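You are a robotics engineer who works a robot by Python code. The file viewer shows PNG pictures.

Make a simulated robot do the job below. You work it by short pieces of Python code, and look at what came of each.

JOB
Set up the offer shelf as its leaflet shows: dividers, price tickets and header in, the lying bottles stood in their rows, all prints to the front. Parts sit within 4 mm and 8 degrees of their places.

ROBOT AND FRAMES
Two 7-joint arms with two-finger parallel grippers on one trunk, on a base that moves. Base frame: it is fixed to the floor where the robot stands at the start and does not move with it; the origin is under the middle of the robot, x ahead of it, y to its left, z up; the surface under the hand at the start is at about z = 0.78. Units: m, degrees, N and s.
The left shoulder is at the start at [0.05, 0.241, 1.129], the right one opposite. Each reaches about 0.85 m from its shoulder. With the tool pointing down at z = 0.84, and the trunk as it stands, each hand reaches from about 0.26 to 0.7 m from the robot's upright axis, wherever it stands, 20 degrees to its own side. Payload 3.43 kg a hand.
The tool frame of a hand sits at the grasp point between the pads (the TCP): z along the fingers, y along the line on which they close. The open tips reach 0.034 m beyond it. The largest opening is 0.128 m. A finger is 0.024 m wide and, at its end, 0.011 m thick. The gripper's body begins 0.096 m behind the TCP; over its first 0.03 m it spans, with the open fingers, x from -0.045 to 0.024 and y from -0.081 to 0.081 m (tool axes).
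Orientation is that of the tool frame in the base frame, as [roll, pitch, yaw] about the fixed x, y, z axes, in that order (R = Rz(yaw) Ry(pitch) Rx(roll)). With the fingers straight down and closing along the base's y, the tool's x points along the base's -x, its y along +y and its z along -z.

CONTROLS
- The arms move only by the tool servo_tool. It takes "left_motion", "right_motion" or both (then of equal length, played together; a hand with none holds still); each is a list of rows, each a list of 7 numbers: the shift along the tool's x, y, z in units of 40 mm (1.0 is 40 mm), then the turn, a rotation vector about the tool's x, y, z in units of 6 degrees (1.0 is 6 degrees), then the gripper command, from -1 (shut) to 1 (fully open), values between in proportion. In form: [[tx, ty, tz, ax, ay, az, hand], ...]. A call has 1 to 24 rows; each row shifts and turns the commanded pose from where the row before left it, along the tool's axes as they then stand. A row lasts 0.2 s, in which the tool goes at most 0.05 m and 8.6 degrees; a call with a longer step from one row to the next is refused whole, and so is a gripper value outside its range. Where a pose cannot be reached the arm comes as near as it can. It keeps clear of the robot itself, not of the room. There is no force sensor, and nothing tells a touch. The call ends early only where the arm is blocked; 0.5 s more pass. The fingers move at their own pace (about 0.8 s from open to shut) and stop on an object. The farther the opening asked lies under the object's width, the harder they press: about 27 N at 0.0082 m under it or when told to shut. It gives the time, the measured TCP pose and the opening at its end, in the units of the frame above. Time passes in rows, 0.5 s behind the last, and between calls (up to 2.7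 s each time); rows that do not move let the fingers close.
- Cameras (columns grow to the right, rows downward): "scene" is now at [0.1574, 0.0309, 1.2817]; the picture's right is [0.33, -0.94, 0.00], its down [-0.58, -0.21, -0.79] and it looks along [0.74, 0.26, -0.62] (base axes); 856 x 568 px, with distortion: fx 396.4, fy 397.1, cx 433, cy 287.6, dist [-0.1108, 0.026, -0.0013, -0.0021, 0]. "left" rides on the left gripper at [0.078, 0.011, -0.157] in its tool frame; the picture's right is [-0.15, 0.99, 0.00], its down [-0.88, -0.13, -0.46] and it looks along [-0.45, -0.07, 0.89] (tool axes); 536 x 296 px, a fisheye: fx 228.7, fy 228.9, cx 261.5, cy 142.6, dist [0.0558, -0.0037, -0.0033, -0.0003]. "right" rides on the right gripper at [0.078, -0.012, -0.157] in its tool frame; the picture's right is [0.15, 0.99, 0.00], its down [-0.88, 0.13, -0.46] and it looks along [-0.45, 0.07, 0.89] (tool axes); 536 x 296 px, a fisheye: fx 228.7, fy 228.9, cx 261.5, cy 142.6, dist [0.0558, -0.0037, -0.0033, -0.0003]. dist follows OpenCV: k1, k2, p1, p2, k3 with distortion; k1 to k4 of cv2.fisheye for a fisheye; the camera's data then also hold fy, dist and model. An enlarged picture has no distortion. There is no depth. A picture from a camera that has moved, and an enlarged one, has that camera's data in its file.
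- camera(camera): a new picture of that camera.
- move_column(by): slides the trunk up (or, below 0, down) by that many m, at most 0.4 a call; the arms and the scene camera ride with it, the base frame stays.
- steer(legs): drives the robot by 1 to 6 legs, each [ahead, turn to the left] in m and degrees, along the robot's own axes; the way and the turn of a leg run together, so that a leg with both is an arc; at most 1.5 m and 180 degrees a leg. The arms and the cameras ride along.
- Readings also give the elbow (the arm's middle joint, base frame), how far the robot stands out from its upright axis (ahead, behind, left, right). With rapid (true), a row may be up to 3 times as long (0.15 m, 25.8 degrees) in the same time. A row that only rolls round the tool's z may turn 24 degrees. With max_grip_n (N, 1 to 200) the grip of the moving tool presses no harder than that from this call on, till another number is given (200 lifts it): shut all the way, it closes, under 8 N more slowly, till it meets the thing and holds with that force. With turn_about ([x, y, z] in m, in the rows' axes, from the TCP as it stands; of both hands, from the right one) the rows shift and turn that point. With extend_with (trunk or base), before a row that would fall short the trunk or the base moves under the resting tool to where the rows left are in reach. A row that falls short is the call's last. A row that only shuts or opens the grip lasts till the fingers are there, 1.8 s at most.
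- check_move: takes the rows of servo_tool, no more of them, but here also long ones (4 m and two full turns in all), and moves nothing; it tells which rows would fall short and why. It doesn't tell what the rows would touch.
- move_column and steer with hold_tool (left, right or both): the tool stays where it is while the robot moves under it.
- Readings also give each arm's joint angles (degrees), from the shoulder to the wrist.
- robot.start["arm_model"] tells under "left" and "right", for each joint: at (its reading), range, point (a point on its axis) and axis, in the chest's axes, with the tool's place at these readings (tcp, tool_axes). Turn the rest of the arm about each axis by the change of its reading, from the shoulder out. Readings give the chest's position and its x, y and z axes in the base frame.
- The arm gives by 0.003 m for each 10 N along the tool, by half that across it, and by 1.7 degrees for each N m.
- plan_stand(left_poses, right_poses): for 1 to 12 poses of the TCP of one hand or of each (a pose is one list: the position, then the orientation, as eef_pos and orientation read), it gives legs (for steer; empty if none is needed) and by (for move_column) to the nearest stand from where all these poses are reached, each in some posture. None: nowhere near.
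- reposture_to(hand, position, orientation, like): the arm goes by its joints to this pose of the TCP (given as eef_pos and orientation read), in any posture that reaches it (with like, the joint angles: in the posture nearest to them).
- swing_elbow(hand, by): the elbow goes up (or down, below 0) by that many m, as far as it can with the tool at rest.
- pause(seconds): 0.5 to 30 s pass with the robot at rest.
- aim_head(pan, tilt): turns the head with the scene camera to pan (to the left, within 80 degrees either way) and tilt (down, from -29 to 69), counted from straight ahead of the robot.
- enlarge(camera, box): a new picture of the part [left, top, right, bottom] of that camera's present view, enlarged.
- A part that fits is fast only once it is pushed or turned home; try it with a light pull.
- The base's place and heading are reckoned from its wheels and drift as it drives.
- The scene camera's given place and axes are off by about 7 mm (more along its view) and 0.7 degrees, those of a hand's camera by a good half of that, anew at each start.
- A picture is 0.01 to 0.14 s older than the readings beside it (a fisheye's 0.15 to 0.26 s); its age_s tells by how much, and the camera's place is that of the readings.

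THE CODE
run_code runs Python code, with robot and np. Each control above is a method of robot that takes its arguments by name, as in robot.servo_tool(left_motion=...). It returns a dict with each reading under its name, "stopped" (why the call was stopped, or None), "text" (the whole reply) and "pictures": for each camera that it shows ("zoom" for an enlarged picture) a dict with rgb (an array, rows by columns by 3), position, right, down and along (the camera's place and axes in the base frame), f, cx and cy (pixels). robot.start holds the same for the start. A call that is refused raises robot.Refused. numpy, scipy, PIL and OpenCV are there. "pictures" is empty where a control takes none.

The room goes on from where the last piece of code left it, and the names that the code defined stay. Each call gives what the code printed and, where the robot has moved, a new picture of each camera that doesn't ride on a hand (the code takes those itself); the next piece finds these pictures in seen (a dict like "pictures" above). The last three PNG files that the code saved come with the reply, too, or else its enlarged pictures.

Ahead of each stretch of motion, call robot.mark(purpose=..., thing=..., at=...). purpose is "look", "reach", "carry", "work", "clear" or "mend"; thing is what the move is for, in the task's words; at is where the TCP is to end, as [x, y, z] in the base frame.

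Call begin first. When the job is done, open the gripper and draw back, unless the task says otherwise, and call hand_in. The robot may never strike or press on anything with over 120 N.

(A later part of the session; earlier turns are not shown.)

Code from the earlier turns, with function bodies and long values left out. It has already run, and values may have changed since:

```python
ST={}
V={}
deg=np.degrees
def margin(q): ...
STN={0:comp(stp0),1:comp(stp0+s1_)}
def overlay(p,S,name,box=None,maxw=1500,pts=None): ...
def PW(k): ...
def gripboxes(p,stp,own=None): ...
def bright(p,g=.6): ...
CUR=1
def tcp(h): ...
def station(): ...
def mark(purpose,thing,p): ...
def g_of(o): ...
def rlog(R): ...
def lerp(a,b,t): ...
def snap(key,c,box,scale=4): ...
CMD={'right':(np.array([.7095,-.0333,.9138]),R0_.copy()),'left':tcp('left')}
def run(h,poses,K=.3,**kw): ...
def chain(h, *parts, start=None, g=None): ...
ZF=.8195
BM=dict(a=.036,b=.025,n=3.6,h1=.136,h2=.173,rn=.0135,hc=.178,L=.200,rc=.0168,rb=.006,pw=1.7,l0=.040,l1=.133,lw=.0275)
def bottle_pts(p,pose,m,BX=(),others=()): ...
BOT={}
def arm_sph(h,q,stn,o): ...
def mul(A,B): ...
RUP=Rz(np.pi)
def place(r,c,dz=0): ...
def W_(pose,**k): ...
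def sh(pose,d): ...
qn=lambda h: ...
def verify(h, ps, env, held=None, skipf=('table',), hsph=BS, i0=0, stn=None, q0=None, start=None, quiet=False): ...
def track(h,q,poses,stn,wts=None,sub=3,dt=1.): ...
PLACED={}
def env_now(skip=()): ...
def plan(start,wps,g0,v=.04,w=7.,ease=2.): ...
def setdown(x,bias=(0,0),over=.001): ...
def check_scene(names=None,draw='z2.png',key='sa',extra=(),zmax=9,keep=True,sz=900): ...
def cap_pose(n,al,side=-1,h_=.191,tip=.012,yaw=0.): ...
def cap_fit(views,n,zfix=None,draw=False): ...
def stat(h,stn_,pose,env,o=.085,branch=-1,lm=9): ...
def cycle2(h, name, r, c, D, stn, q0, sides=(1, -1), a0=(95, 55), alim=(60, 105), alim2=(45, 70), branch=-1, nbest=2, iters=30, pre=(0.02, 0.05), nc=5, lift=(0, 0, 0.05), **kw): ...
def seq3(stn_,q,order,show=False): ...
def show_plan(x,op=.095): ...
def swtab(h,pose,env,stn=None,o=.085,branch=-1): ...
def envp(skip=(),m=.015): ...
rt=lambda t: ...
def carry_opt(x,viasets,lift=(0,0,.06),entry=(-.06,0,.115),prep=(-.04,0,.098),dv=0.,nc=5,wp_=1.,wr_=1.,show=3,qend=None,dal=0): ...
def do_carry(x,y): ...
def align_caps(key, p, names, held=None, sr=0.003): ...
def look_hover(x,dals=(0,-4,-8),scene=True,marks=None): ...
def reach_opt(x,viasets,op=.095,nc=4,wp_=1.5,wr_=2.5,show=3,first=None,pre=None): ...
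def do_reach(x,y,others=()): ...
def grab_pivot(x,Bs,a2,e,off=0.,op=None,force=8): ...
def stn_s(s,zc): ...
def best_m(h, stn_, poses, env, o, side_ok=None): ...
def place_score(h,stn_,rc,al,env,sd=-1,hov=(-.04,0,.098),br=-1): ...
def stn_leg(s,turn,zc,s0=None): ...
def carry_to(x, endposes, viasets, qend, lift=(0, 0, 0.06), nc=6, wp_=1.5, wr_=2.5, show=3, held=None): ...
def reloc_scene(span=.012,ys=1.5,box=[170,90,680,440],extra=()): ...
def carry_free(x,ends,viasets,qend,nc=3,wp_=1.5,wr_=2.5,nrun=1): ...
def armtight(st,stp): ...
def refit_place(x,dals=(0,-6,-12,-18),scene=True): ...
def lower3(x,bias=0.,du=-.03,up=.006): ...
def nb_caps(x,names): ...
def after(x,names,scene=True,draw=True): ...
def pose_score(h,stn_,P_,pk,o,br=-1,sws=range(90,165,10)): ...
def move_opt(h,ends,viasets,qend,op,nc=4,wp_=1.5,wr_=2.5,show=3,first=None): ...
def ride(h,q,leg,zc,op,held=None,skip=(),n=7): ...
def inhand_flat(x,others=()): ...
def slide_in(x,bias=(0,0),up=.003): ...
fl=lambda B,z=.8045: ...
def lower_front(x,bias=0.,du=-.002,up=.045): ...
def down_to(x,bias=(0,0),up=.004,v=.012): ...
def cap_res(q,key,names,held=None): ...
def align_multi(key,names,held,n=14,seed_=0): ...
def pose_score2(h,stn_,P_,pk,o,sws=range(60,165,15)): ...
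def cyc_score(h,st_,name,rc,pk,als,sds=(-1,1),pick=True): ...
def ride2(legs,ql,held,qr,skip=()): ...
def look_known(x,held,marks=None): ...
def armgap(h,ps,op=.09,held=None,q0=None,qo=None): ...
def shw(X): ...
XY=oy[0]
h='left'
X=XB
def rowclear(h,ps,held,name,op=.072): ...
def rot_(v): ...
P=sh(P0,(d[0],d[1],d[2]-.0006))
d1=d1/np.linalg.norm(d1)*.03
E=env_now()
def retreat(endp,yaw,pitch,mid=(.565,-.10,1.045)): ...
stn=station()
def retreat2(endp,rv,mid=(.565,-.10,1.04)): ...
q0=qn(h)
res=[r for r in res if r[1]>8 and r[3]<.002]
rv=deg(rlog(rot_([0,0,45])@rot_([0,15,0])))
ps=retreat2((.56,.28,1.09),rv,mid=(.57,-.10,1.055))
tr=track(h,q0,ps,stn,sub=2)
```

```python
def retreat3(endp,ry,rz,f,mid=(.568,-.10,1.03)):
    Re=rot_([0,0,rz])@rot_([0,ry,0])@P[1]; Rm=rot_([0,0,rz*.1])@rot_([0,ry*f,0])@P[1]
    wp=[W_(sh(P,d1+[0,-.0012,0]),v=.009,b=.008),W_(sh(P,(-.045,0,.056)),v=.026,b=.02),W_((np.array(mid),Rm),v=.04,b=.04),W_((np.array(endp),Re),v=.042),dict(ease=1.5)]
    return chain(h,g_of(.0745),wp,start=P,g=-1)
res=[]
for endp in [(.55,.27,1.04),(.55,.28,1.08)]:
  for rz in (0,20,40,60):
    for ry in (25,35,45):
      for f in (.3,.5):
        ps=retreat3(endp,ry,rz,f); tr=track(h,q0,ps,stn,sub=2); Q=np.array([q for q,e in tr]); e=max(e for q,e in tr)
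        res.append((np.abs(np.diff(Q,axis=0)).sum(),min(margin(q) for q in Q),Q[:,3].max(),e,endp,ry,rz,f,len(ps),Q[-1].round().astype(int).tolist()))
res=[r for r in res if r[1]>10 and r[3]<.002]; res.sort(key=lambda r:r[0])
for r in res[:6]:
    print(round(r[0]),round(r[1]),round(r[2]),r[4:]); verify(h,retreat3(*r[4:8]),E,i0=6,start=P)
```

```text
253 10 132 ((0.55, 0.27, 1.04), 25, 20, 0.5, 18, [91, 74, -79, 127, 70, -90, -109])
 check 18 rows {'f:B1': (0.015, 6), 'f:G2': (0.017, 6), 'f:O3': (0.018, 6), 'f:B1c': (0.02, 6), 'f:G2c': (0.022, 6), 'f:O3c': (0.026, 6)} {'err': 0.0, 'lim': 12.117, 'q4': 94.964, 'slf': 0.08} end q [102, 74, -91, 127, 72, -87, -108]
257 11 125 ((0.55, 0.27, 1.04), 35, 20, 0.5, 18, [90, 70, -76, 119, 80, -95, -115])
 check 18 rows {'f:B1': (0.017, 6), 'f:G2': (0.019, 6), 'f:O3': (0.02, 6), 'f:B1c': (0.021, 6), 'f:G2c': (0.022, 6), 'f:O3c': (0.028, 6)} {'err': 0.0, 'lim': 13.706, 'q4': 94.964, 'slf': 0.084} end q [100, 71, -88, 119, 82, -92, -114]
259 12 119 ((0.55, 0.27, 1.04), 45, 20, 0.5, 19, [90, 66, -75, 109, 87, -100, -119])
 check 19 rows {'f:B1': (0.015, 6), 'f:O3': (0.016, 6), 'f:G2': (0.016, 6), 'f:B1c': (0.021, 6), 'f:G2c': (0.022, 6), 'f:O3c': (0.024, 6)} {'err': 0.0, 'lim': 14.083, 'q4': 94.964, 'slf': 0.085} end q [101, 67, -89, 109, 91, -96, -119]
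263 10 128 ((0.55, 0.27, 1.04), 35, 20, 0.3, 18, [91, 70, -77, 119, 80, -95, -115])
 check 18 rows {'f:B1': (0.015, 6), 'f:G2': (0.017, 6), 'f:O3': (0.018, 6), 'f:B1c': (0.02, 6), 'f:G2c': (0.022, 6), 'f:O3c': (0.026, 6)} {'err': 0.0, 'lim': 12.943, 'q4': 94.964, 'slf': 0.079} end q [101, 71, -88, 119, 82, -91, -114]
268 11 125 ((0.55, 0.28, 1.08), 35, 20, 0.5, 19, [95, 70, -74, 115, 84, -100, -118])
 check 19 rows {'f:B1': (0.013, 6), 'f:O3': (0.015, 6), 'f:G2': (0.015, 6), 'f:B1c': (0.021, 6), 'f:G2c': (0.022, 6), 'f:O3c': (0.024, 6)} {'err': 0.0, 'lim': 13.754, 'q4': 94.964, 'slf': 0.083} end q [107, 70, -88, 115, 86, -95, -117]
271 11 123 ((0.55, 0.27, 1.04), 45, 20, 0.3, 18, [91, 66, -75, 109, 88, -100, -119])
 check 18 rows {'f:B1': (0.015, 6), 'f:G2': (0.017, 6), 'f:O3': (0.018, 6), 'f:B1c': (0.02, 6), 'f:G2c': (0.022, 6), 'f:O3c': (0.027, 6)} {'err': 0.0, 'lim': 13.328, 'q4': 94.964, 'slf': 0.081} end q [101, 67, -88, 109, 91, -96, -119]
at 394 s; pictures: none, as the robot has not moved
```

```python
qpark=np.array([101,67,-89,109,91,-96,-119.])
Ao=arm_sph('left',qpark,stn,.0745)[0]
gaps=[]
for q in XY['Q'][7:]:
    A=arm_sph('right',q,stn,.072)[0]; gaps.append(round(float((np.linalg.norm(A[:,None,:3]-Ao[None,:,:3],axis=-1)-A[:,None,3]-Ao[None,:,3]).min()),3))
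print('gaps to right cycle',gaps); assert min(gaps)>.04
pre=setdown(X,bias=(0,.0004),over=.0006); print(pre[-1][0]-P[0])
run(h,list(pre),K=0)
ps=retreat3((.55,.27,1.04),45,20,.5)
mark('clear','blue bottle',ps[-1][0])
run(h,ps); BOT['B1']=place(2,2); PLACED['B1']=(2,2)
```

```text
gaps to right cycle [0.594, 0.568, 0.415, 0.28, 0.175, 0.091, 0.064, 0.061, 0.096, 0.074]
  set down by mm [ 0.2 -1.1 -4.5]
[0. 0. 0.]
left t 394.5 p [ 0.6307 -0.1615  0.9568] z [ 0.814  0.013 -0.581] x [0.581 0.004 0.814] open 0.0702 q [80, -2, -99, 95, 26, -92, -80] sw 88 chest z 1.1906 stopped None
   rows 3 err mm [-1.   2.2  3.3] deg [ 0.72 -0.84  0.22]
left t 399.3 p [0.5466 0.2709 1.0439] z [ 0.145  0.069 -0.987] x [0.924 0.348 0.16 ] open 0.0741 q [90, 66, -74, 110, 86, -101, -119] sw 80 chest z 1.1935 stopped None
   rows 19 err mm [-3.4  0.9  3.9] deg [ 0.88 -0.25  0.04]
at 399 s; pictures: scene
```

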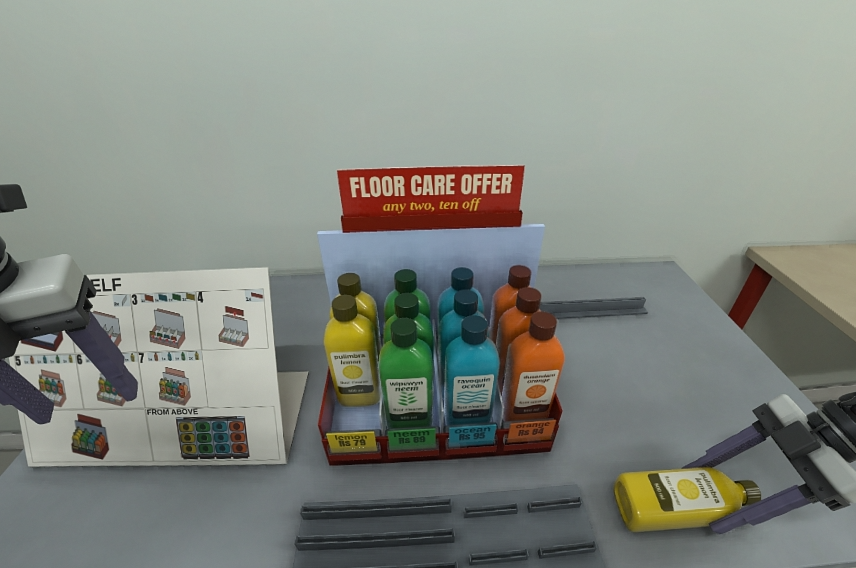

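```python
PsF=check_scene(keep=False)
for n in PLACED:
    try: print(n,PLACED[n],cap_fit([PsF[:2]],n,ZF-.0007))
    except Exception as e: print(n,'hidden',e)
```

```text
sa shift mm [0.3 0.3 0.4] deg [-0.01  0.04 -0.01] n 225 med 0.15
   G1 off mm [-1.1  1.1  0.3] yaw 0.9 (113, 0.45)]
   B3 off mm [-1.9  1.5  0.3] yaw -0.0 (106, 0.33)]
   Y2 off mm [-4.6 -0.4  0.4] yaw 1.3 (102, 0.37)]
   O1 off mm [-0.9 -1.7  0.2] yaw -0.2 (84, 0.28)]
   Y3 off mm [-2.2  0.2  0.2] yaw 0.7 (190, 0.36)]
   B2 off mm [-2.3  3.6  0.5] yaw -0.4 (108, 0.71)]
   G3 off mm [-3.9  0.2  0.3] yaw 0.4 (101, 0.37)]
   O2 off mm [-2.3 -0.3  0.4] yaw -1.0 (84, 0.47)]
   O3 off mm [ 0.4 -2.2 -0.2] yaw -5.7 (138, 0.97)]
   G2 off mm [ 0.9  4.4 -0.1] yaw -0.2 (184, 0.38)]
   B1 off mm [-0.4 -0.4 -0.2] yaw 0.5 (186, 0.39)]
G1 (0, 1) (array([ 0.8,  1.2, -0.7]), [42])
B3 (0, 2) (array([-0.2,  1.3, -0.7]), [42])
Y2 (0, 0) (array([-2.7,  0. , -0.7]), [41])
O1 (0, 3) (array([ 0.7, -2.2, -0.7]), [41])
Y3 (1, 0) (array([-0.8,  0.4, -0.7]), [42])
B2 (1, 2) (array([-0.2,  3.2, -0.7]), [42])
G3 (1, 1) (array([-2.3,  0.2, -0.7]), [42])
O2 (1, 3) (array([-0.5, -0.9, -0.7]), [42])
O3 (2, 3) (array([ 1.9, -2.8, -0.7]), [25])
G2 (2, 1) (array([-0.1,  1.2, -0.7]), [23])
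B1 (2, 2) (array([ 0.2, -0.4, -0.7]), [42])
at 399 s; pictures: z2.png
```

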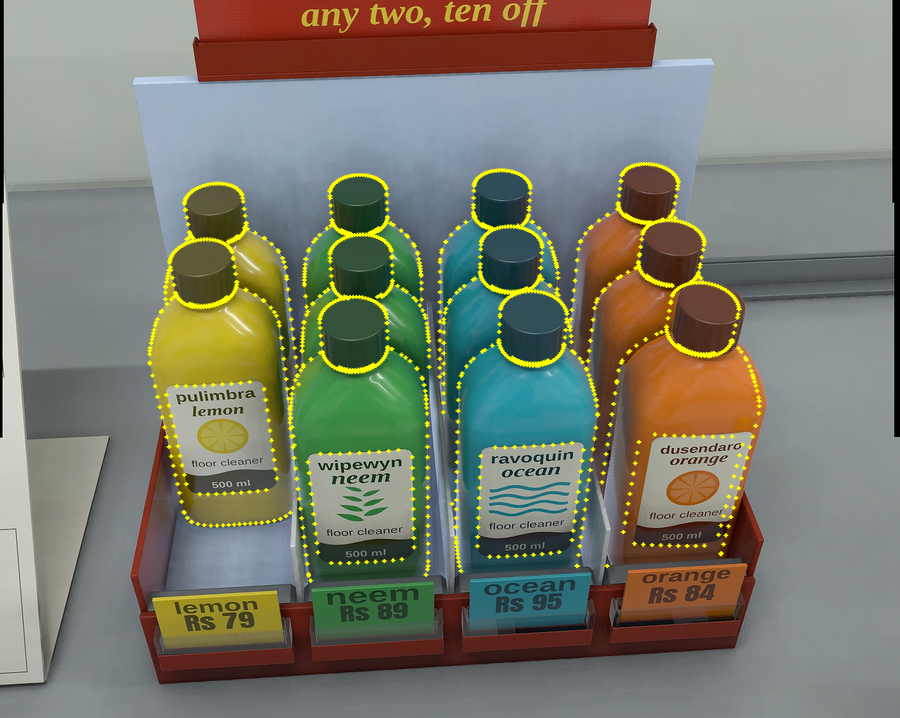

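```python
BOT['G2']=sh(place(2,1),(.001,.0048,0)); BOT['O3']=sh(place(2,3),(.001,-.005,0))
PsF=check_scene(['G2','O3','B1'],keep=False)
for n in ['G2','O3','B1']: print(n,PLACED[n],cap_fit([PsF[:2]],n,ZF-.0007))
```

```text
   sa shift mm [0.3 0.2 0.4] deg [-0.01  0.04 -0.01] n 223 med 0.15
   G2 off mm [ 0.9  4.4 -0.1] yaw -0.2 (184, 0.38)]
   O3 off mm [ 0.4 -5.4 -0.1] yaw 0.8 (171, 0.37)]
   B1 off mm [-0.5 -0.4 -0.2] yaw 0.5 (183, 0.37)]
G2 (2, 1) (array([ 1.8,  4.3, -0.7]), [42])
O3 (2, 3) (array([ 1.2, -5.7, -0.7]), [42])
B1 (2, 2) (array([ 0.3, -0.4, -0.7]), [42])
at 399 s; pictures: z2.png
```

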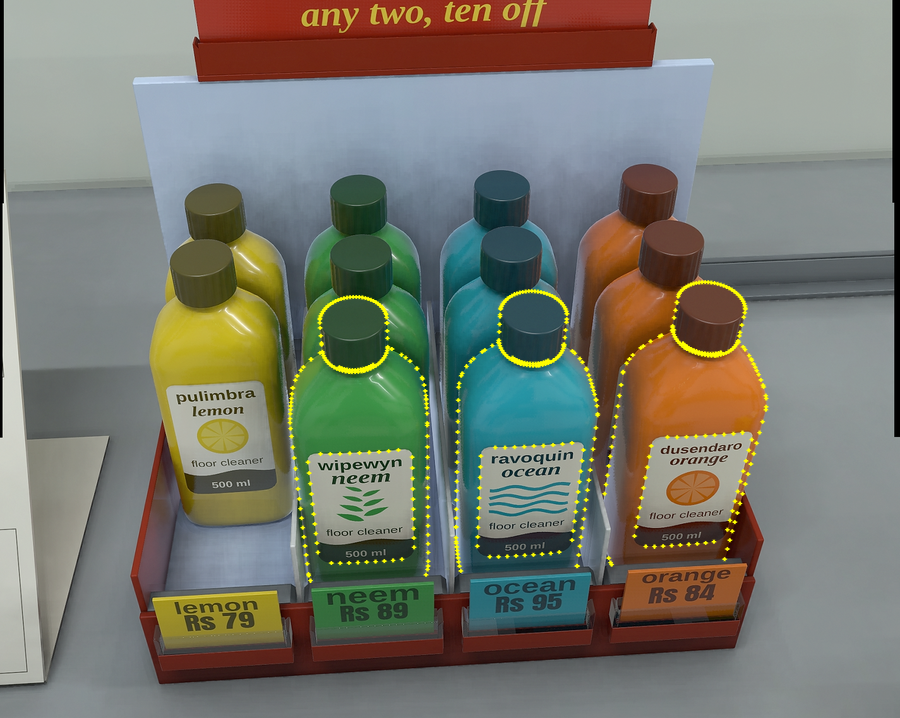

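```python
for n in PLACED:
    d_,k_=cap_fit([PsF[:2]],n,ZF-.0007); BOT[n]=(place(*PLACED[n])[0]+[d_[0]/1e3,d_[1]/1e3,0],RUP)
h='right'; X=XY; print(CMD[h][0],tcp(h)[0]); CMD[h]=lerp(CMD[h],tcp(h),.5)
inhand_flat(X)
ya=carry_opt(X,[[]],entry=(-.035,0,.135),prep=(-.018,0,.10),dv=.003,wp_=1.5,wr_=2.5,nc=6)
for y in ya: print('gap',armgap(h,sum(y['S'],[]),.072,X['held']))
rowclear(h,sum(ya[0]['S'],[]),X['held'],'Y1')
```

```text
[ 0.4989 -0.5007  0.8223] [ 0.4996 -0.5002  0.8204]
  alpha 50.9 tip [-0.0107  0.0002  0.1177] opening 0.0703
 plan 3.73 {'clr': (0.015, 7, 27), 'slf': 0.031, 'lim': 14, 'q4': 86, 'key': 0.46, 'nul': 5} [20]
   [[0.5, -0.5, 0.88], [0.51, -0.44, 0.91], [0.53, -0.37, 0.94], [0.54, -0.29, 0.97], [0.55, -0.22, 1.0], [0.56, -0.14, 1.02], [0.56, -0.05, 1.05], [0.6, 0.01, 1.08]] lean [90, 84, 69, 53, 36, 17, 1]
 check 20 rows {'h:G2': (0.011, 18), 'f:G2c': (0.022, 19), 'h:Y3': (0.023, 19), 'h:div0': (0.026, 16), 'h:G2c': (0.027, 17), 'h:Y3c': (0.032, 19)} {'err': 0.0, 'lim': 17.354, 'q4': 79.913, 'slf': 0.095} end q [114, -6, -108, 97, -119, 82, 111]
gap 0.047
0 [ 0.5   -0.5    0.829] bot [ 0.507 -0.361  0.812] ax [-0.05 -1.    0.01] h table 0.008 f table 0.018 a table 0.097 slf 0.32 [83, 81, -116, 80, -40, 63, 70]
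1 [ 0.5   -0.5    0.853] bot [ 0.507 -0.361  0.837] ax [-0.05 -1.    0.  ] h table 0.033 f table 0.043 a table 0.122 slf 0.319 [86, 84, -115, 83, -43, 66, 73]
2 [ 0.503 -0.485  0.888] bot [ 0.503 -0.347  0.867] ax [ 0.   -1.    0.04] h table 0.063 f table 0.076 a table 0.162 slf 0.311 [91, 86, -113, 90, -50, 69, 80]
3 [ 0.509 -0.456  0.902] bot [ 0.498 -0.32   0.871] ax [ 0.09 -0.99  0.11] h rackT 0.052 f table 0.086 a table 0.187 slf 0.299 [94, 85, -111, 97, -57, 67, 84]
4 [ 0.516 -0.428  0.916] bot [ 0.495 -0.296  0.875] ax [ 0.17 -0.97  0.19] h rackT 0.049 f table 0.098 a O3 0.161 slf 0.289 [96, 84, -110, 103, -64, 66, 88]
5 [ 0.523 -0.398  0.929] bot [ 0.492 -0.271  0.877] ax [ 0.25 -0.93  0.27] h rackT 0.051 f sideR 0.09 a O3c 0.131 slf 0.271 [98, 81, -108, 108, -70, 66, 92]
6 [ 0.528 -0.367  0.943] bot [ 0.491 -0.248  0.88 ] ax [ 0.31 -0.88  0.35] h rackT 0.054 f sideR 0.073 a O3c 0.106 slf 0.252 [100, 77, -107, 114, -75, 66, 97]
7 [ 0.534 -0.335  0.955] bot [ 0.491 -0.224  0.881] ax [ 0.36 -0.82  0.44] h rackT 0.055 f O3 0.053 a O3c 0.089 slf 0.235 [102, 72, -107, 117, -81, 66, 101]
8 [ 0.539 -0.302  0.967] bot [ 0.493 -0.201  0.883] ax [ 0.39 -0.76  0.52] h O3 0.05 f O3 0.044 a O3c 0.081 slf 0.216 [104, 67, -106, 121, -86, 66, 106]
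9 [ 0.544 -0.269  0.979] bot [ 0.497 -0.178  0.884] ax [ 0.41 -0.69  0.6 ] h O3 0.044 f O3 0.04 a O3c 0.091 slf 0.195 [105, 60, -106, 123, -91, 67, 111]
10 [ 0.548 -0.234  0.99 ] bot [ 0.502 -0.153  0.885] ax [ 0.41 -0.61  0.68] h O3 0.04 f B1 0.038 a O3c 0.108 slf 0.173 [107, 52, -105, 125, -96, 69, 115]
11 [ 0.552 -0.198  1.001] bot [ 0.509 -0.128  0.888] ax [ 0.4  -0.53  0.75] h B1 0.038 f B1 0.038 a B1c 0.119 slf 0.152 [108, 44, -105, 125, -100, 70, 119]
12 [ 0.556 -0.161  1.012] bot [ 0.518 -0.102  0.891] ax [ 0.36 -0.45  0.81] h B1c 0.038 f B1 0.042 a B1c 0.133 slf 0.136 [109, 35, -104, 124, -104, 73, 122]
13 [ 0.558 -0.122  1.024] bot [ 0.527 -0.073  0.896] ax [ 0.32 -0.38  0.87] h B1c 0.041 f G2c 0.042 a G2c 0.148 slf 0.122 [111, 27, -104, 122, -107, 75, 124]
14 [ 0.559 -0.082  1.036] bot [ 0.538 -0.043  0.904] ax [ 0.26 -0.3   0.92] h G2c 0.038 f G2c 0.044 a B1c 0.159 slf 0.108 [112, 18, -103, 119, -110, 78, 125]
15 [ 0.562 -0.045  1.048] bot [ 0.551 -0.015  0.912] ax [ 0.19 -0.22  0.96] h G2c 0.04 f G2c 0.052 a B1c 0.166 slf 0.095 [114, 9, -104, 115, -112, 80, 124]
16 [ 0.578 -0.021  1.06 ] bot [ 0.58  -0.001  0.922] ax [ 0.1  -0.15  0.98] h G2 0.021 f G2c 0.037 a G2c 0.163 slf 0.096 [115, 4, -105, 110, -115, 80, 120]
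17 [0.595 0.003 1.071] bot [0.609 0.013 0.932] ax [ 0.01 -0.06  1.  ] h G2 0.014 f G2c 0.034 a G2c 0.159 slf 0.099 [117, -2, -107, 105, -118, 81, 116]
18 [0.614 0.011 1.063] bot [0.63  0.013 0.923] ax [-0.   -0.01  1.  ] h G2 0.012 f G2c 0.025 a G2c 0.142 slf 0.113 [115, -5, -108, 99, -118, 81, 112]
19 [0.619 0.013 1.059] bot [0.635 0.013 0.92 ] ax [0. 0. 1.] h G2 0.011 f G2c 0.022 a G2c 0.136 slf 0.117 [115, -6, -109, 97, -118, 81, 111]
at 399 s; pictures: z1.png
```

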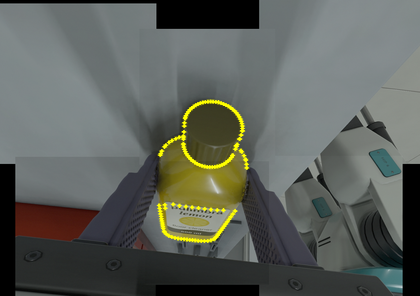

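```python
ya=carry_opt(X,[[]],entry=(-.048,.007,.135),prep=(-.018,0,.10),dv=.003,wp_=1.5,wr_=2.5,nc=6)
gp=armgap(h,sum(ya[0]['S'],[]),.072,X['held']); print('gap',gp)
import io,contextlib
f=io.StringIO()
with contextlib.redirect_stdout(f): rowclear(h,sum(ya[0]['S'],[]),X['held'],'Y1')
print('\n'.join(f.getvalue().split('\n')[-8:]))
assert ya[0]['s']>.009 and gp>.033
do_carry(X,ya[0]); print(ST['right_opening'])
look_hover(X,(0,-4,-8))
```

```text
plan 3.69 {'clr': (0.019, 7, 27), 'slf': 0.031, 'lim': 15, 'q4': 86, 'key': 0.46, 'nul': 4} [21]
   [[0.5, -0.5, 0.88], [0.51, -0.43, 0.91], [0.53, -0.36, 0.94], [0.54, -0.29, 0.96], [0.55, -0.21, 0.99], [0.55, -0.13, 1.01], [0.56, -0.05, 1.04], [0.58, 0.01, 1.08]] lean [90, 83, 69, 53, 36, 19, 2]
 check 21 rows {'h:G2': (0.011, 19), 'f:G2c': (0.022, 20), 'h:Y3': (0.023, 20), 'h:div0': (0.025, 17), 'h:G2c': (0.027, 20), 'h:Y3c': (0.032, 20)} {'err': 0.0, 'lim': 15.718, 'q4': 79.904, 'slf': 0.086} end q [112, -5, -107, 97, -120, 83, 110]
gap 0.047
14 [ 0.558 -0.112  1.021] bot [ 0.539 -0.067  0.889] ax [ 0.24 -0.34  0.91] h tick 0.038 f G2c 0.041 a G2c 0.148 slf 0.106 [110, 22, -104, 123, -113, 79, 129]
15 [ 0.56  -0.074  1.035] bot [ 0.549 -0.04   0.899] ax [ 0.19 -0.26  0.95] h G2c 0.037 f G2c 0.044 a G2c 0.161 slf 0.095 [112, 14, -104, 119, -114, 81, 128]
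16 [ 0.565 -0.041  1.049] bot [ 0.563 -0.017  0.911] ax [ 0.13 -0.18  0.98] h div0 0.032 f G2c 0.048 a B1c 0.167 slf 0.087 [113, 7, -104, 115, -115, 83, 125]
17 [ 0.577 -0.015  1.063] bot [ 0.585 -0.001  0.924] ax [ 0.05 -0.1   0.99] h G2 0.02 f G2c 0.039 a G2c 0.168 slf 0.086 [115, 1, -105, 110, -117, 84, 120]
18 [0.595 0.009 1.07 ] bot [0.612 0.013 0.931] ax [-0.01 -0.03  1.  ] h G2 0.015 f G2c 0.036 a G2c 0.159 slf 0.096 [116, -4, -106, 103, -119, 83, 115]
19 [0.613 0.012 1.061] bot [0.629 0.013 0.922] ax [-0.   -0.01  1.  ] h G2 0.011 f G2c 0.025 a G2c 0.142 slf 0.115 [114, -5, -108, 99, -119, 82, 112]
20 [0.619 0.013 1.059] bot [0.635 0.013 0.92 ] ax [0. 0. 1.] h G2 0.011 f G2c 0.022 a G2c 0.136 slf 0.119 [114, -6, -108, 97, -119, 82, 111]

right t 404.0 p [0.6191 0.0093 1.0619] z [ 0.772  0.004 -0.636] x [ 0.636 -0.013  0.772] open 0.0703 q [115, -5, -108, 98, -118, 80, 111] sw 121 chest z 1.1917 stopped None
   rows 21 err mm [-0.3 -3.3  3.3] deg [0.79 0.39 0.19]
0.0703
   ha shift mm [-0.8  1.4  1.5] deg [-0.01  0.3   0.04] n 123 med 0.21
   caps: shift mm [ 0.9  1.  -1.7] deg [-0.1  -0.37 -0.15] [('G1', 43, np.float64(0.07)), ('B3', 43, np.float64(0.12)), ('Y2', 40, np.float64(0.04)), ('O1', 41, np.float64(0.14)), ('B2', 42, np.float64(0.16)), ('G3', 44, np.float64(0.16)), ('O2', 42, np.float64(0.18)), ('O3', 42, np.float64(0.23)), ('B1', 43, np.float64(0.27))] edges 0.21
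   sa shift mm [-0.1  0.1  0.4] deg [0.   0.02 0.02] n 42 med 0.15
[(148, 0.43), (19, 1.38)] alpha 51.0 tip [-0.0107  0.0002  0.118 ] bottom minus place mm [-19.1   4.  102.7] turn [ 0.78  0.39 -0.25]
at 404 s; pictures: scene, z1.png
```

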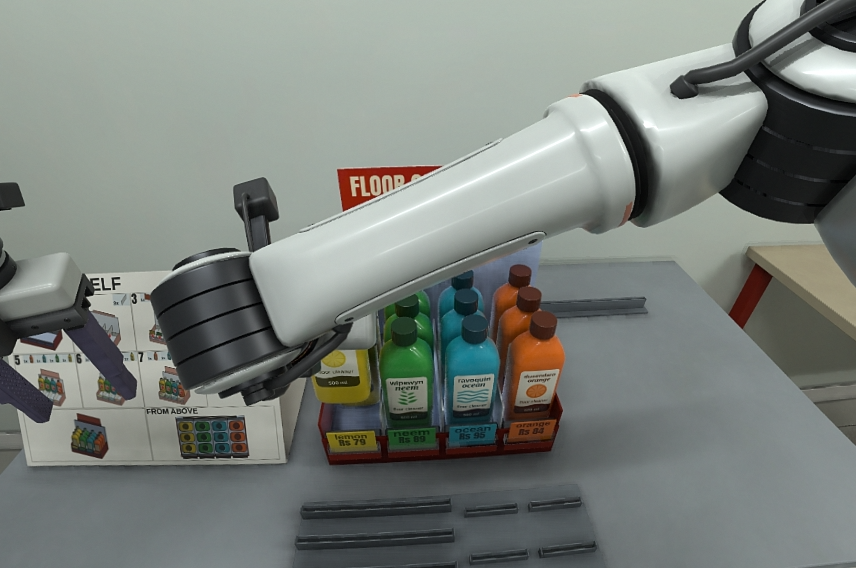

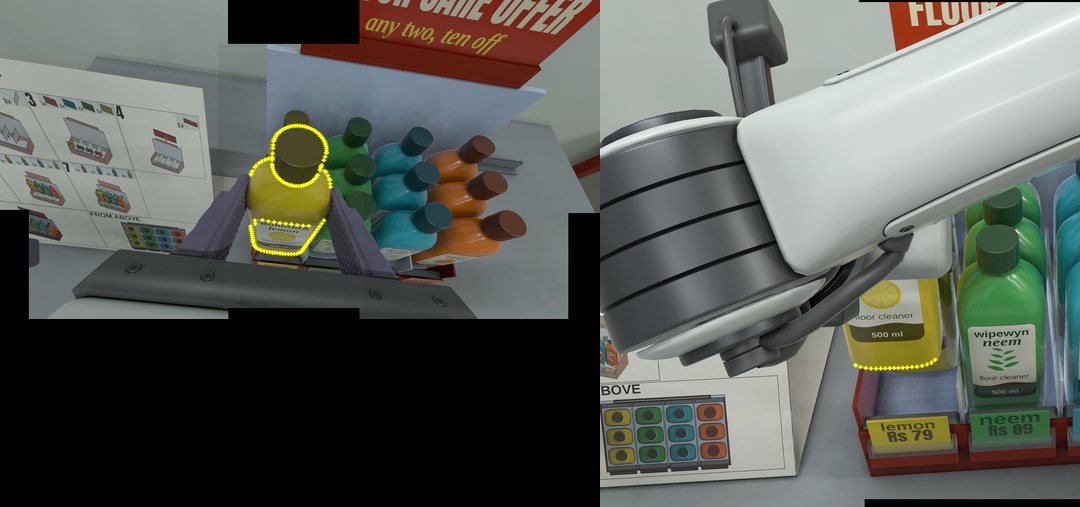

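```python
H0=X['held']; print('cmd',CMD[h][0],'read',tcp(h)[0],'seen',X['tool'][0])
lower_front(X,.0012)
look_known(X,H0); nb_caps(X,['G2'])
print('tool seen',X['tool'][0],X['tool'][1][:,2],'read',tcp(h)[0],'cmd',CMD[h][0])
snap('hb',h,[170,40,360,220],6); p=PW('hb'); gb=gripboxes(V['hb'],STN[CUR])
overlay(bright(p,.75),{},'z2.png',None,700,pts=bottle_pts(p,mul(p['tool'],H0),BM,gb)[1]);
```

```text
cmd [0.6193 0.0116 1.0596] read [0.6191 0.0093 1.0619] seen [0.6191 0.0117 1.0617]
 check 6 rows {'h:sideL': (0.004, 5), 'f:G2': (0.005, 5), 'h:div0': (0.006, 5), 'h:Y3': (0.007, 5), 'h:G2': (0.009, 2), 'f:G2c': (0.012, 5)} {'err': 0.0, 'lim': 17.282, 'q4': 94.836, 'slf': 0.117} end q [105, -6, -111, 95, -127, 81, 112]
right t 406.0 p [0.6353 0.0099 1.0027] z [ 0.78  -0.011 -0.625] x [0.625 0.003 0.78 ] open 0.0703 q [108, -7, -114, 95, -124, 78, 114] sw 121 chest z 1.1916 stopped None
   rows 6 err mm [-0.  -0.8 -1.2] deg [-0.32 -0.33 -0.21]
   ha shift mm [-1.7  0.9 -0.2] deg [-0.04  0.12 -0.06] n 75 med 0.11
   caps: shift mm [0.6 0.2 0.1] deg [-0.07  0.16 -0.02] [('G1', 42, np.float64(0.06)), ('B3', 42, np.float64(0.14)), ('Y2', 42, np.float64(0.07)), ('O1', 44, np.float64(0.08)), ('Y3', 37, np.float64(0.1)), ('B2', 43, np.float64(0.16)), ('G3', 43, np.float64(0.15)), ('O2', 45, np.float64(0.19)), ('O3', 20, np.float64(0.26)), ('B1', 43, np.float64(0.24))] edges 0.26
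   sa shift mm [-0.1  0.2  0.2] deg [ 0.    0.01 -0.01] n 36 med 0.03
[(146, 0.27)] alpha 50.7 tip [-0.0107  0.0003  0.1178] bottom minus place mm [-2.5  0.3 44. ] turn [-0.45 -0.27  0.06]
  known grip, seen tool [-3.   0.4 43.8] [-0.42 -0.05 -0.3 ] | read tool [-1.2 -0.4 43.9]
   neighbour G2 (array([ 1.6,  4.3, -0.7]), [45])
tool seen [0.6342 0.0109 1.0027] [ 0.7773 -0.013  -0.629 ] read [0.6353 0.0099 1.0027] cmd [0.6353 0.0107 1.0039]
at 406 s; pictures: scene, z1.png, z2.png
```

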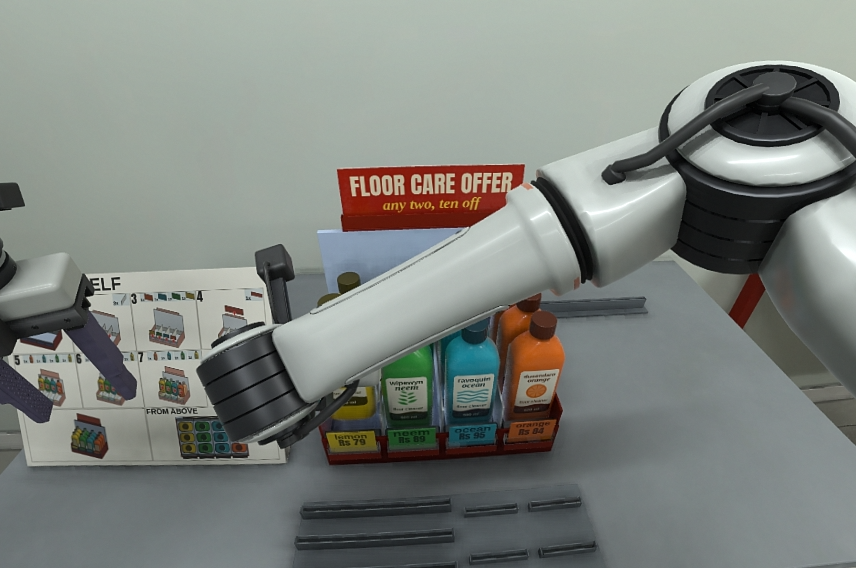

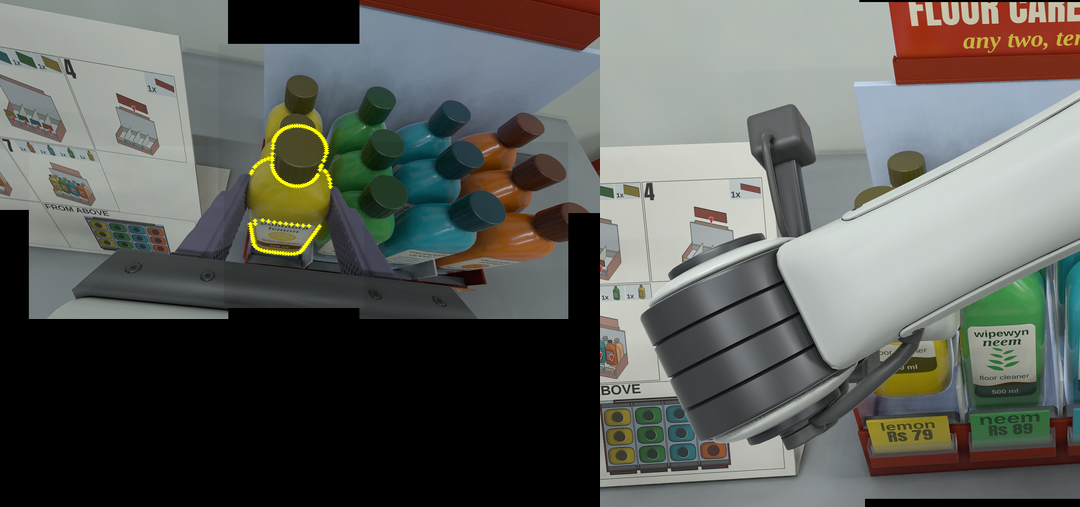

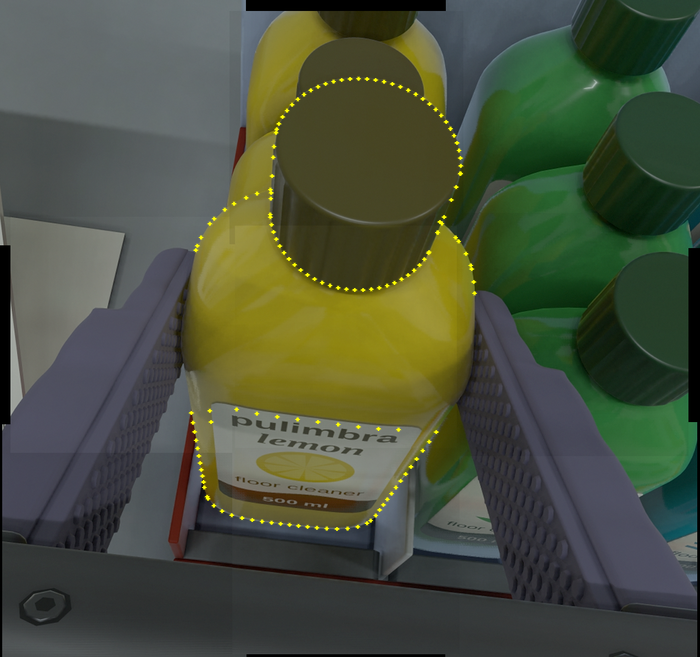

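```python
down_to(X,(-.0003,.0012),up=.0045)
look_known(X,H0); nb_caps(X,['G2','Y3'])
print('tool seen',X['tool'][0],X['tool'][1][:,2],'read',tcp(h)[0],'cmd',CMD[h][0])
snap('hb',h,[170,40,390,220],6); p=PW('hb'); gb=gripboxes(V['hb'],STN[CUR])
overlay(bright(p,.75),{},'z2.png',None,800,pts=bottle_pts(p,mul(p['tool'],H0),BM,gb)[1]);
```

```text
down by [  2.7   0.8 -39.3]
 check 6 rows {'f:G2': (-0.004, 4), 'h:sideL': (0.002, 5), 'h:front': (0.004, 5), 'h:Y3': (0.005, 2), 'h:div0': (0.006, 0), 'h:G2': (0.01, 1)} {'err': 0.0, 'lim': 16.028, 'q4': 92.829, 'slf': 0.133} end q [99, -6, -113, 93, -133, 81, 114]
right t 407.5 p [0.6384 0.0105 0.9646] z [ 0.78  -0.012 -0.625] x [0.625 0.002 0.78 ] open 0.0703 q [104, -9, -118, 92, -128, 76, 117] sw 122 chest z 1.192 stopped None
   rows 6 err mm [ 0.4 -1.  -0. ] deg [-0.32 -0.33 -0.31]
   ha shift mm [0.  2.1 2.1] deg [-0.05  0.03 -0.03] n 63 med 0.18
   caps: shift mm [ 0.1  0.  -0.1] deg [-0.03  0.11  0.  ] [('G1', 44, np.float64(0.05)), ('B3', 44, np.float64(0.14)), ('Y2', 20, np.float64(0.12)), ('O1', 44, np.float64(0.13)), ('Y3', 43, np.float64(0.15)), ('B2', 44, np.float64(0.16)), ('G3', 43, np.float64(0.15)), ('O2', 9, np.float64(0.1)), ('B1', 42, np.float64(0.23))] edges 0.19
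   sa shift mm [-0.1  0.1  0.3] deg [0.02 0.02 0.01] n 46 med 0.04
[(149, 0.54), (15, 2.06)] alpha 50.9 tip [-0.0108  0.0003  0.1174] bottom minus place mm [1.8 2.  8.3] turn [-0.44 -0.28  0.14]
  known grip, seen tool [1.8 2.1 7.8] [-0.4  -0.18 -0.34] | read tool [2.  0.2 5.8]
   neighbour G2 (array([ 1.6,  4.2, -0.7]), [44])
   neighbour Y3 (array([-0.6,  0.5, -0.7]), [43])
tool seen [0.6386 0.0126 0.9666] [ 0.7788 -0.0133 -0.6272] read [0.6384 0.0105 0.9646] cmd [0.638  0.0115 0.9646]
at 408 s; pictures: scene, z1.png, z2.png
```

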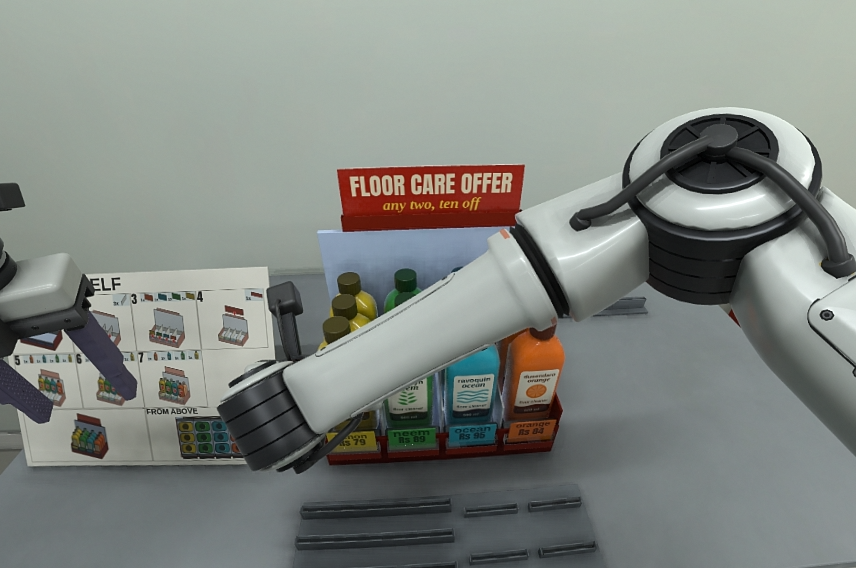

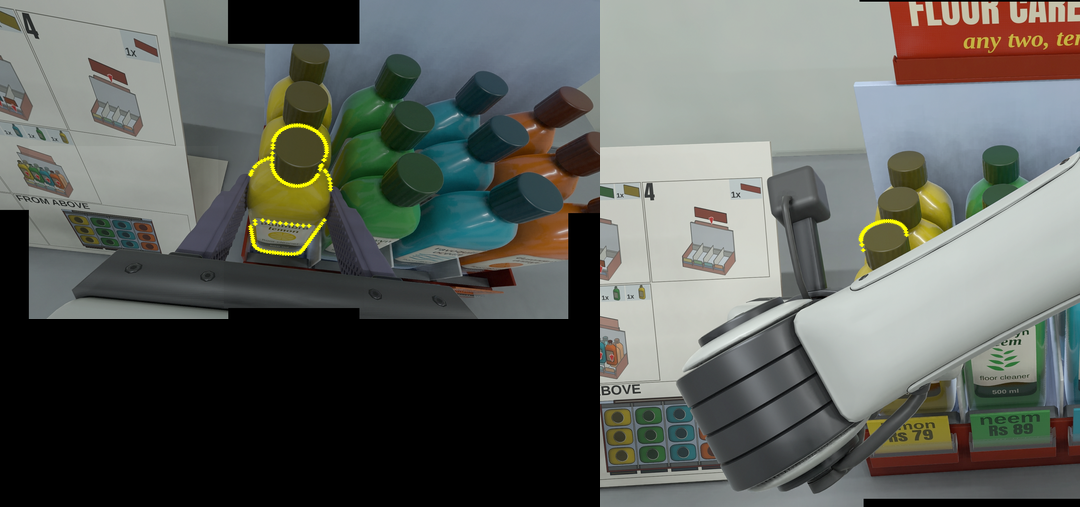

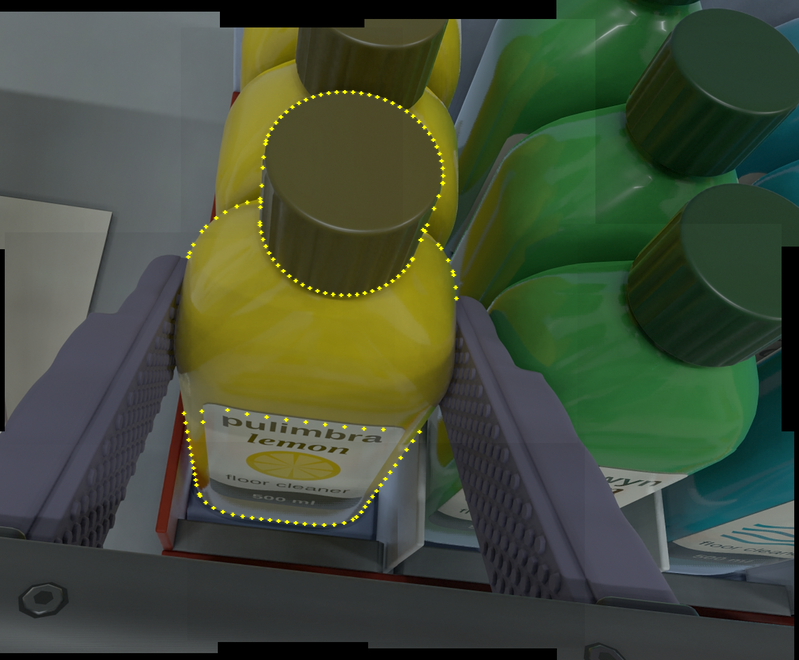

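```python
P0=CMD[h]; dS=np.array([-.0017,-.0011,-.0066]); P=sh(P0,dS); zt=P[1][:,2]; d1=-zt*.8+np.array([0,0,.45]); d1=d1/np.linalg.norm(d1)*.03
BOT['Y1']=place(2,0); E=env_now()
Gc,Gbc=cap_pose('O3',50); preC=sh(Gc,-Gc[1][:,2]*.06); print(Gc[0],Gc[1][:,2],Gc[1][:,1],P[1][:,1],preC[0])
def retreatR(mid):
    wp=[W_(sh(P,d1+[0,.0012,0]),v=.009,b=.008,g=g_of(.078)),W_(sh(P,(-.045,0,.058)),v=.026,b=.02,g=g_of(.078)),W_((np.array(mid),P[1]),v=.04,b=.04,g=g_of(.078)),W_(preC,v=.04,g=g_of(.055)),dict(ease=1.5)]
    return chain(h,g_of(.078),wp,start=P,g=-1)
ps=retreatR((.578,-.06,1.052)); verify(h,ps,E,i0=6,start=P); print(armgap(h,ps,.078))
for i,((q,e),(p_,R,g)) in enumerate(zip(track(h,qn(h),ps,station(),sub=2),ps)): print(i,p_.round(3),round((g+1)*.064,4),q.round().astype(int).tolist(),round(margin(q)))
```

```text
[ 0.6373 -0.2512  1.0246] [ 0.766  -0.     -0.6428] [-0. -1.  0.] [-0.0029 -1.      0.0032] [ 0.5914 -0.2512  1.0632]
 check 14 rows {'f:G2c': (0.013, 6), 'f:Y1c': (0.016, 6), 'f:Y1': (0.017, 6), 'f:G2': (0.018, 6), 'f:B1c': (0.03, 12), 'f:O3c': (0.03, 12)} {'err': 0.0, 'lim': 5.643, 'q4': 92.902, 'slf': 0.079} end q [117, 49, -112, 138, -131, 79, 98]
0.075
0 [0.636 0.01  0.958] 0.078 [103, -9, -118, 93, -129, 77, 118] 14
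1 [0.635 0.01  0.961] 0.078 [103, -8, -117, 93, -129, 77, 117] 15
2 [0.63  0.011 0.967] 0.078 [104, -8, -116, 94, -129, 78, 117] 15
3 [0.625 0.011 0.975] 0.078 [104, -8, -115, 95, -128, 79, 117] 15
4 [0.618 0.012 0.986] 0.078 [105, -7, -114, 97, -127, 81, 117] 16
5 [0.601 0.01  1.005] 0.078 [107, -7, -111, 101, -125, 84, 117] 16
6 [ 0.587 -0.011  1.027] 0.078 [110, -3, -109, 107, -124, 87, 118] 20
7 [ 0.582 -0.046  1.043] 0.078 [113, 4, -108, 115, -123, 87, 118] 27
8 [ 0.58  -0.084  1.053] 0.078 [115, 11, -108, 121, -123, 87, 117] 23
9 [ 0.582 -0.123  1.056] 0.055 [116, 19, -110, 127, -125, 85, 116] 17
10 [ 0.585 -0.163  1.058] 0.055 [118, 27, -112, 132, -127, 83, 113] 12
11 [ 0.588 -0.202  1.06 ] 0.055 [119, 36, -115, 135, -128, 80, 109] 9
12 [ 0.59  -0.238  1.062] 0.055 [121, 44, -117, 138, -130, 77, 103] 6
13 [ 0.591 -0.251  1.063] 0.055 [122, 48, -118, 138, -130, 76, 101] 6
at 408 s; pictures: none, as the robot has not moved
```

```python
print({k:BM[k] for k in BM})
for al in (20,28,35,42):
    Gc,Gbc=cap_pose('O3',al); preC=sh(Gc,-Gc[1][:,2]*.06)
    def retreatR(mid,f=.15):
        wp=[W_(sh(P,d1+[0,.0012,0]),v=.009,b=.008,g=g_of(.078)),W_(sh(P,(-.045,0,.058)),v=.026,b=.02,g=g_of(.078)),W_((np.array(mid),lerp(P,preC,f)[1]),v=.04,b=.04,g=g_of(.078)),W_(preC,v=.04,g=g_of(.055)),dict(ease=1.5)]
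        return chain(h,g_of(.078),wp,start=P,g=-1)
    ps=retreatR((.585,-.05,1.06)); print(al,Gc[0],preC[0]); verify(h,ps,E,i0=6,start=P); verify(h,ps+plan(preC,[W_(Gc,v=.02)],g_of(.055)),env_now(('O3',)),i0=len(ps),start=P)
```

```text
{'a': np.float64(0.0359829371173972), 'b': np.float64(0.025706543351405865), 'n': np.float64(4.01851141688443), 'h1': np.float64(0.136005060751996), 'h2': np.float64(0.17232376741240774), 'rn': np.float64(0.013631608475909548), 'hc': np.float64(0.17641708918742116), 'L': np.float64(0.19864013463709365), 'rc': np.float64(0.016568295565131407), 'rb': np.float64(0.00970894578077671), 'pw': np.float64(1.758884587756769), 'l0': np.float64(0.03697211964264894), 'l1': np.float64(0.12881897150982816), 'lw': np.float64(0.027087460642973207)}
20 [ 0.6467 -0.2512  1.0312] [ 0.6262 -0.2512  1.0876]
 check 15 rows {'f:Y1': (0.011, 6), 'f:G2': (0.011, 6), 'f:G2c': (0.013, 6), 'f:Y1c': (0.015, 7), 'f:B1c': (0.029, 10), 'f:O3c': (0.031, 12)} {'err': 0.0, 'lim': 14.267, 'q4': 92.902, 'slf': 0.094} end q [111, 43, -95, 105, -91, 87, 65]
 check 20 rows {'f:O2c': (0.026, 19), 'f:B1': (0.032, 19), 'f:B1c': (0.032, 19), 'f:O2': (0.036, 19), 'f:B2': (0.043, 19), 'f:B2c': (0.045, 19)} {'err': 0.0, 'lim': 14.267, 'q4': 92.902, 'slf': 0.094} end q [105, 42, -98, 104, -97, 80, 64]
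28 [ 0.6439 -0.2512  1.0299] [ 0.6157 -0.2512  1.0829]
 check 15 rows {'f:Y1': (0.011, 6), 'f:G2': (0.011, 6), 'f:G2c': (0.013, 6), 'f:Y1c': (0.015, 7), 'f:B1c': (0.03, 10), 'f:O3c': (0.031, 12)} {'err': 0.0, 'lim': 14.267, 'q4': 92.902, 'slf': 0.093} end q [112, 46, -97, 116, -99, 82, 72]
 check 20 rows {'f:O2c': (0.025, 19), 'f:B1': (0.031, 19), 'f:B1c': (0.031, 19), 'f:O2': (0.036, 19), 'f:B2': (0.043, 19), 'f:B2c': (0.045, 19)} {'err': 0.0, 'lim': 14.267, 'q4': 92.902, 'slf': 0.093} end q [106, 44, -101, 112, -106, 76, 72]
35 [ 0.6416 -0.2512  1.0285] [ 0.6072 -0.2512  1.0777]
 check 14 rows {'f:G2c': (0.013, 6), 'f:Y1c': (0.015, 6), 'f:Y1': (0.019, 6), 'f:G2': (0.02, 6), 'f:B1c': (0.03, 11), 'f:O3c': (0.031, 11)} {'err': 0.0, 'lim': 14.267, 'q4': 92.902, 'slf': 0.092} end q [114, 48, -101, 124, -107, 80, 80]
 check 19 rows {'f:O2c': (0.025, 18), 'f:B1c': (0.03, 18), 'f:B1': (0.031, 18), 'f:O2': (0.037, 18), 'f:B2': (0.044, 18), 'f:B2c': (0.045, 18)} {'err': 0.0, 'lim': 14.267, 'q4': 92.902, 'slf': 0.092} end q [108, 46, -105, 118, -115, 74, 79]
42 [ 0.6395 -0.2512  1.0268] [ 0.5993 -0.2512  1.0714]
 check 14 rows {'f:G2c': (0.013, 6), 'f:Y1c': (0.015, 6), 'f:Y1': (0.018, 6), 'f:G2': (0.02, 6), 'f:B1c': (0.03, 11), 'f:O3c': (0.031, 13)} {'err': 0.0, 'lim': 12.726, 'q4': 92.902, 'slf': 0.09} end q [115, 50, -105, 131, -117, 78, 88]
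 check 19 rows {'f:O2c': (0.025, 18), 'f:B1c': (0.03, 18), 'f:B1': (0.031, 18), 'f:O2': (0.037, 18), 'f:B2': (0.044, 18), 'f:B2c': (0.045, 18)} {'err': 0.0, 'lim': 12.726, 'q4': 92.902, 'slf': 0.09} end q [109, 47, -109, 124, -125, 72, 87]
at 408 s; pictures: none, as the robot has not moved
```

```python
Gc,Gbc=cap_pose('O3',30); preC=sh(Gc,-Gc[1][:,2]*.06)
wp=[W_(sh(P,d1+[0,.0012,0]),v=.009,b=.008,g=g_of(.078)),W_(sh(P,(-.052,.002,.064)),v=.026,b=.018,g=g_of(.078)),W_((np.array((.583,-.05,1.068)),lerp(P,preC,.15)[1]),v=.04,b=.04,g=g_of(.078)),W_(preC,v=.04,g=g_of(.055)),dict(ease=1.5)]
ps=chain(h,g_of(.078),wp,start=P,g=-1); s=verify(h,ps,E,i0=6,start=P); assert s>.008
mark('carry','yellow bottle',P[0])
run(h,chain(h,[W_(sh(P0,(dS[0],dS[1],dS[2]*.4)),v=.005,b=.001),W_(P,v=.005),dict(ease=1.)]),K=0)
mark('clear','yellow bottle',preC[0])
run(h,ps); PLACED['Y1']=(2,0); BOT['Y1']=sh(place(2,0),(0,.001,0)); BOT['G2']=sh(place(2,1),(.0015,0,0))
PsF=check_scene(['Y1','G2','B1','Y3'],keep=False)
for n in ['Y1','G2','B1','Y3','G3']:
    try: print(n,PLACED[n],cap_fit([PsF[:2]],n,ZF-.0007))
    except Exception as e: print(n,'hidden')
```

```text
check 15 rows {'f:Y1': (0.015, 6), 'f:G2': (0.015, 6), 'f:G2c': (0.017, 6), 'f:Y1c': (0.021, 7), 'f:B1c': (0.032, 12), 'f:O3c': (0.033, 13)} {'err': 0.0, 'lim': 14.267, 'q4': 92.902, 'slf': 0.088} end q [113, 47, -98, 118, -101, 82, 74]
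right t 408.3 p [0.6359 0.0114 0.9597] z [ 0.78  -0.011 -0.625] x [0.625 0.003 0.78 ] open 0.0703 q [104, -10, -118, 92, -128, 77, 118] sw 122 chest z 1.192 stopped None
   rows 3 err mm [-0.4  1.   1.7] deg [-0.32 -0.33 -0.21]
right t 412.2 p [ 0.6147 -0.254   1.0853] z [ 0.505 -0.006 -0.863] x [0.863 0.002 0.505] open 0.0551 q [122, 45, -108, 118, -98, 75, 75] sw 106 chest z 1.1935 stopped None
   rows 15 err mm [ 1.5 -2.8  3.8] deg [-0.35 -0.3  -0.06]
   sa shift mm [1.  0.6 0.9] deg [-0.05  0.11 -0.02] n 170 med 0.14
   Y1 off mm [-1.9  1.5  0.1] yaw -0.4 (176, 0.28)]
   G2 off mm [ 0.8 -1.3  0.2] yaw -0.4 (186, 0.37)]
   B1 off mm [-0.4 -0.3 -0. ] yaw 0.5 (185, 0.37)]
   Y3 off mm [-2.6  0.1  0.5] yaw 1.4 (104, 0.45)]
Y1 (2, 0) (array([-0.8,  1.7, -0.7]), [42])
G2 (2, 1) (array([ 2. , -1.3, -0.7]), [42])
B1 (2, 2) (array([ 0.6, -0.3, -0.7]), [42])
Y3 (1, 0) (array([-0.7,  0.5, -0.7]), [42])
G3 (1, 1) (array([-2.1,  0.2, -0.7]), [42])
at 412 s; pictures: scene, z2.png
```

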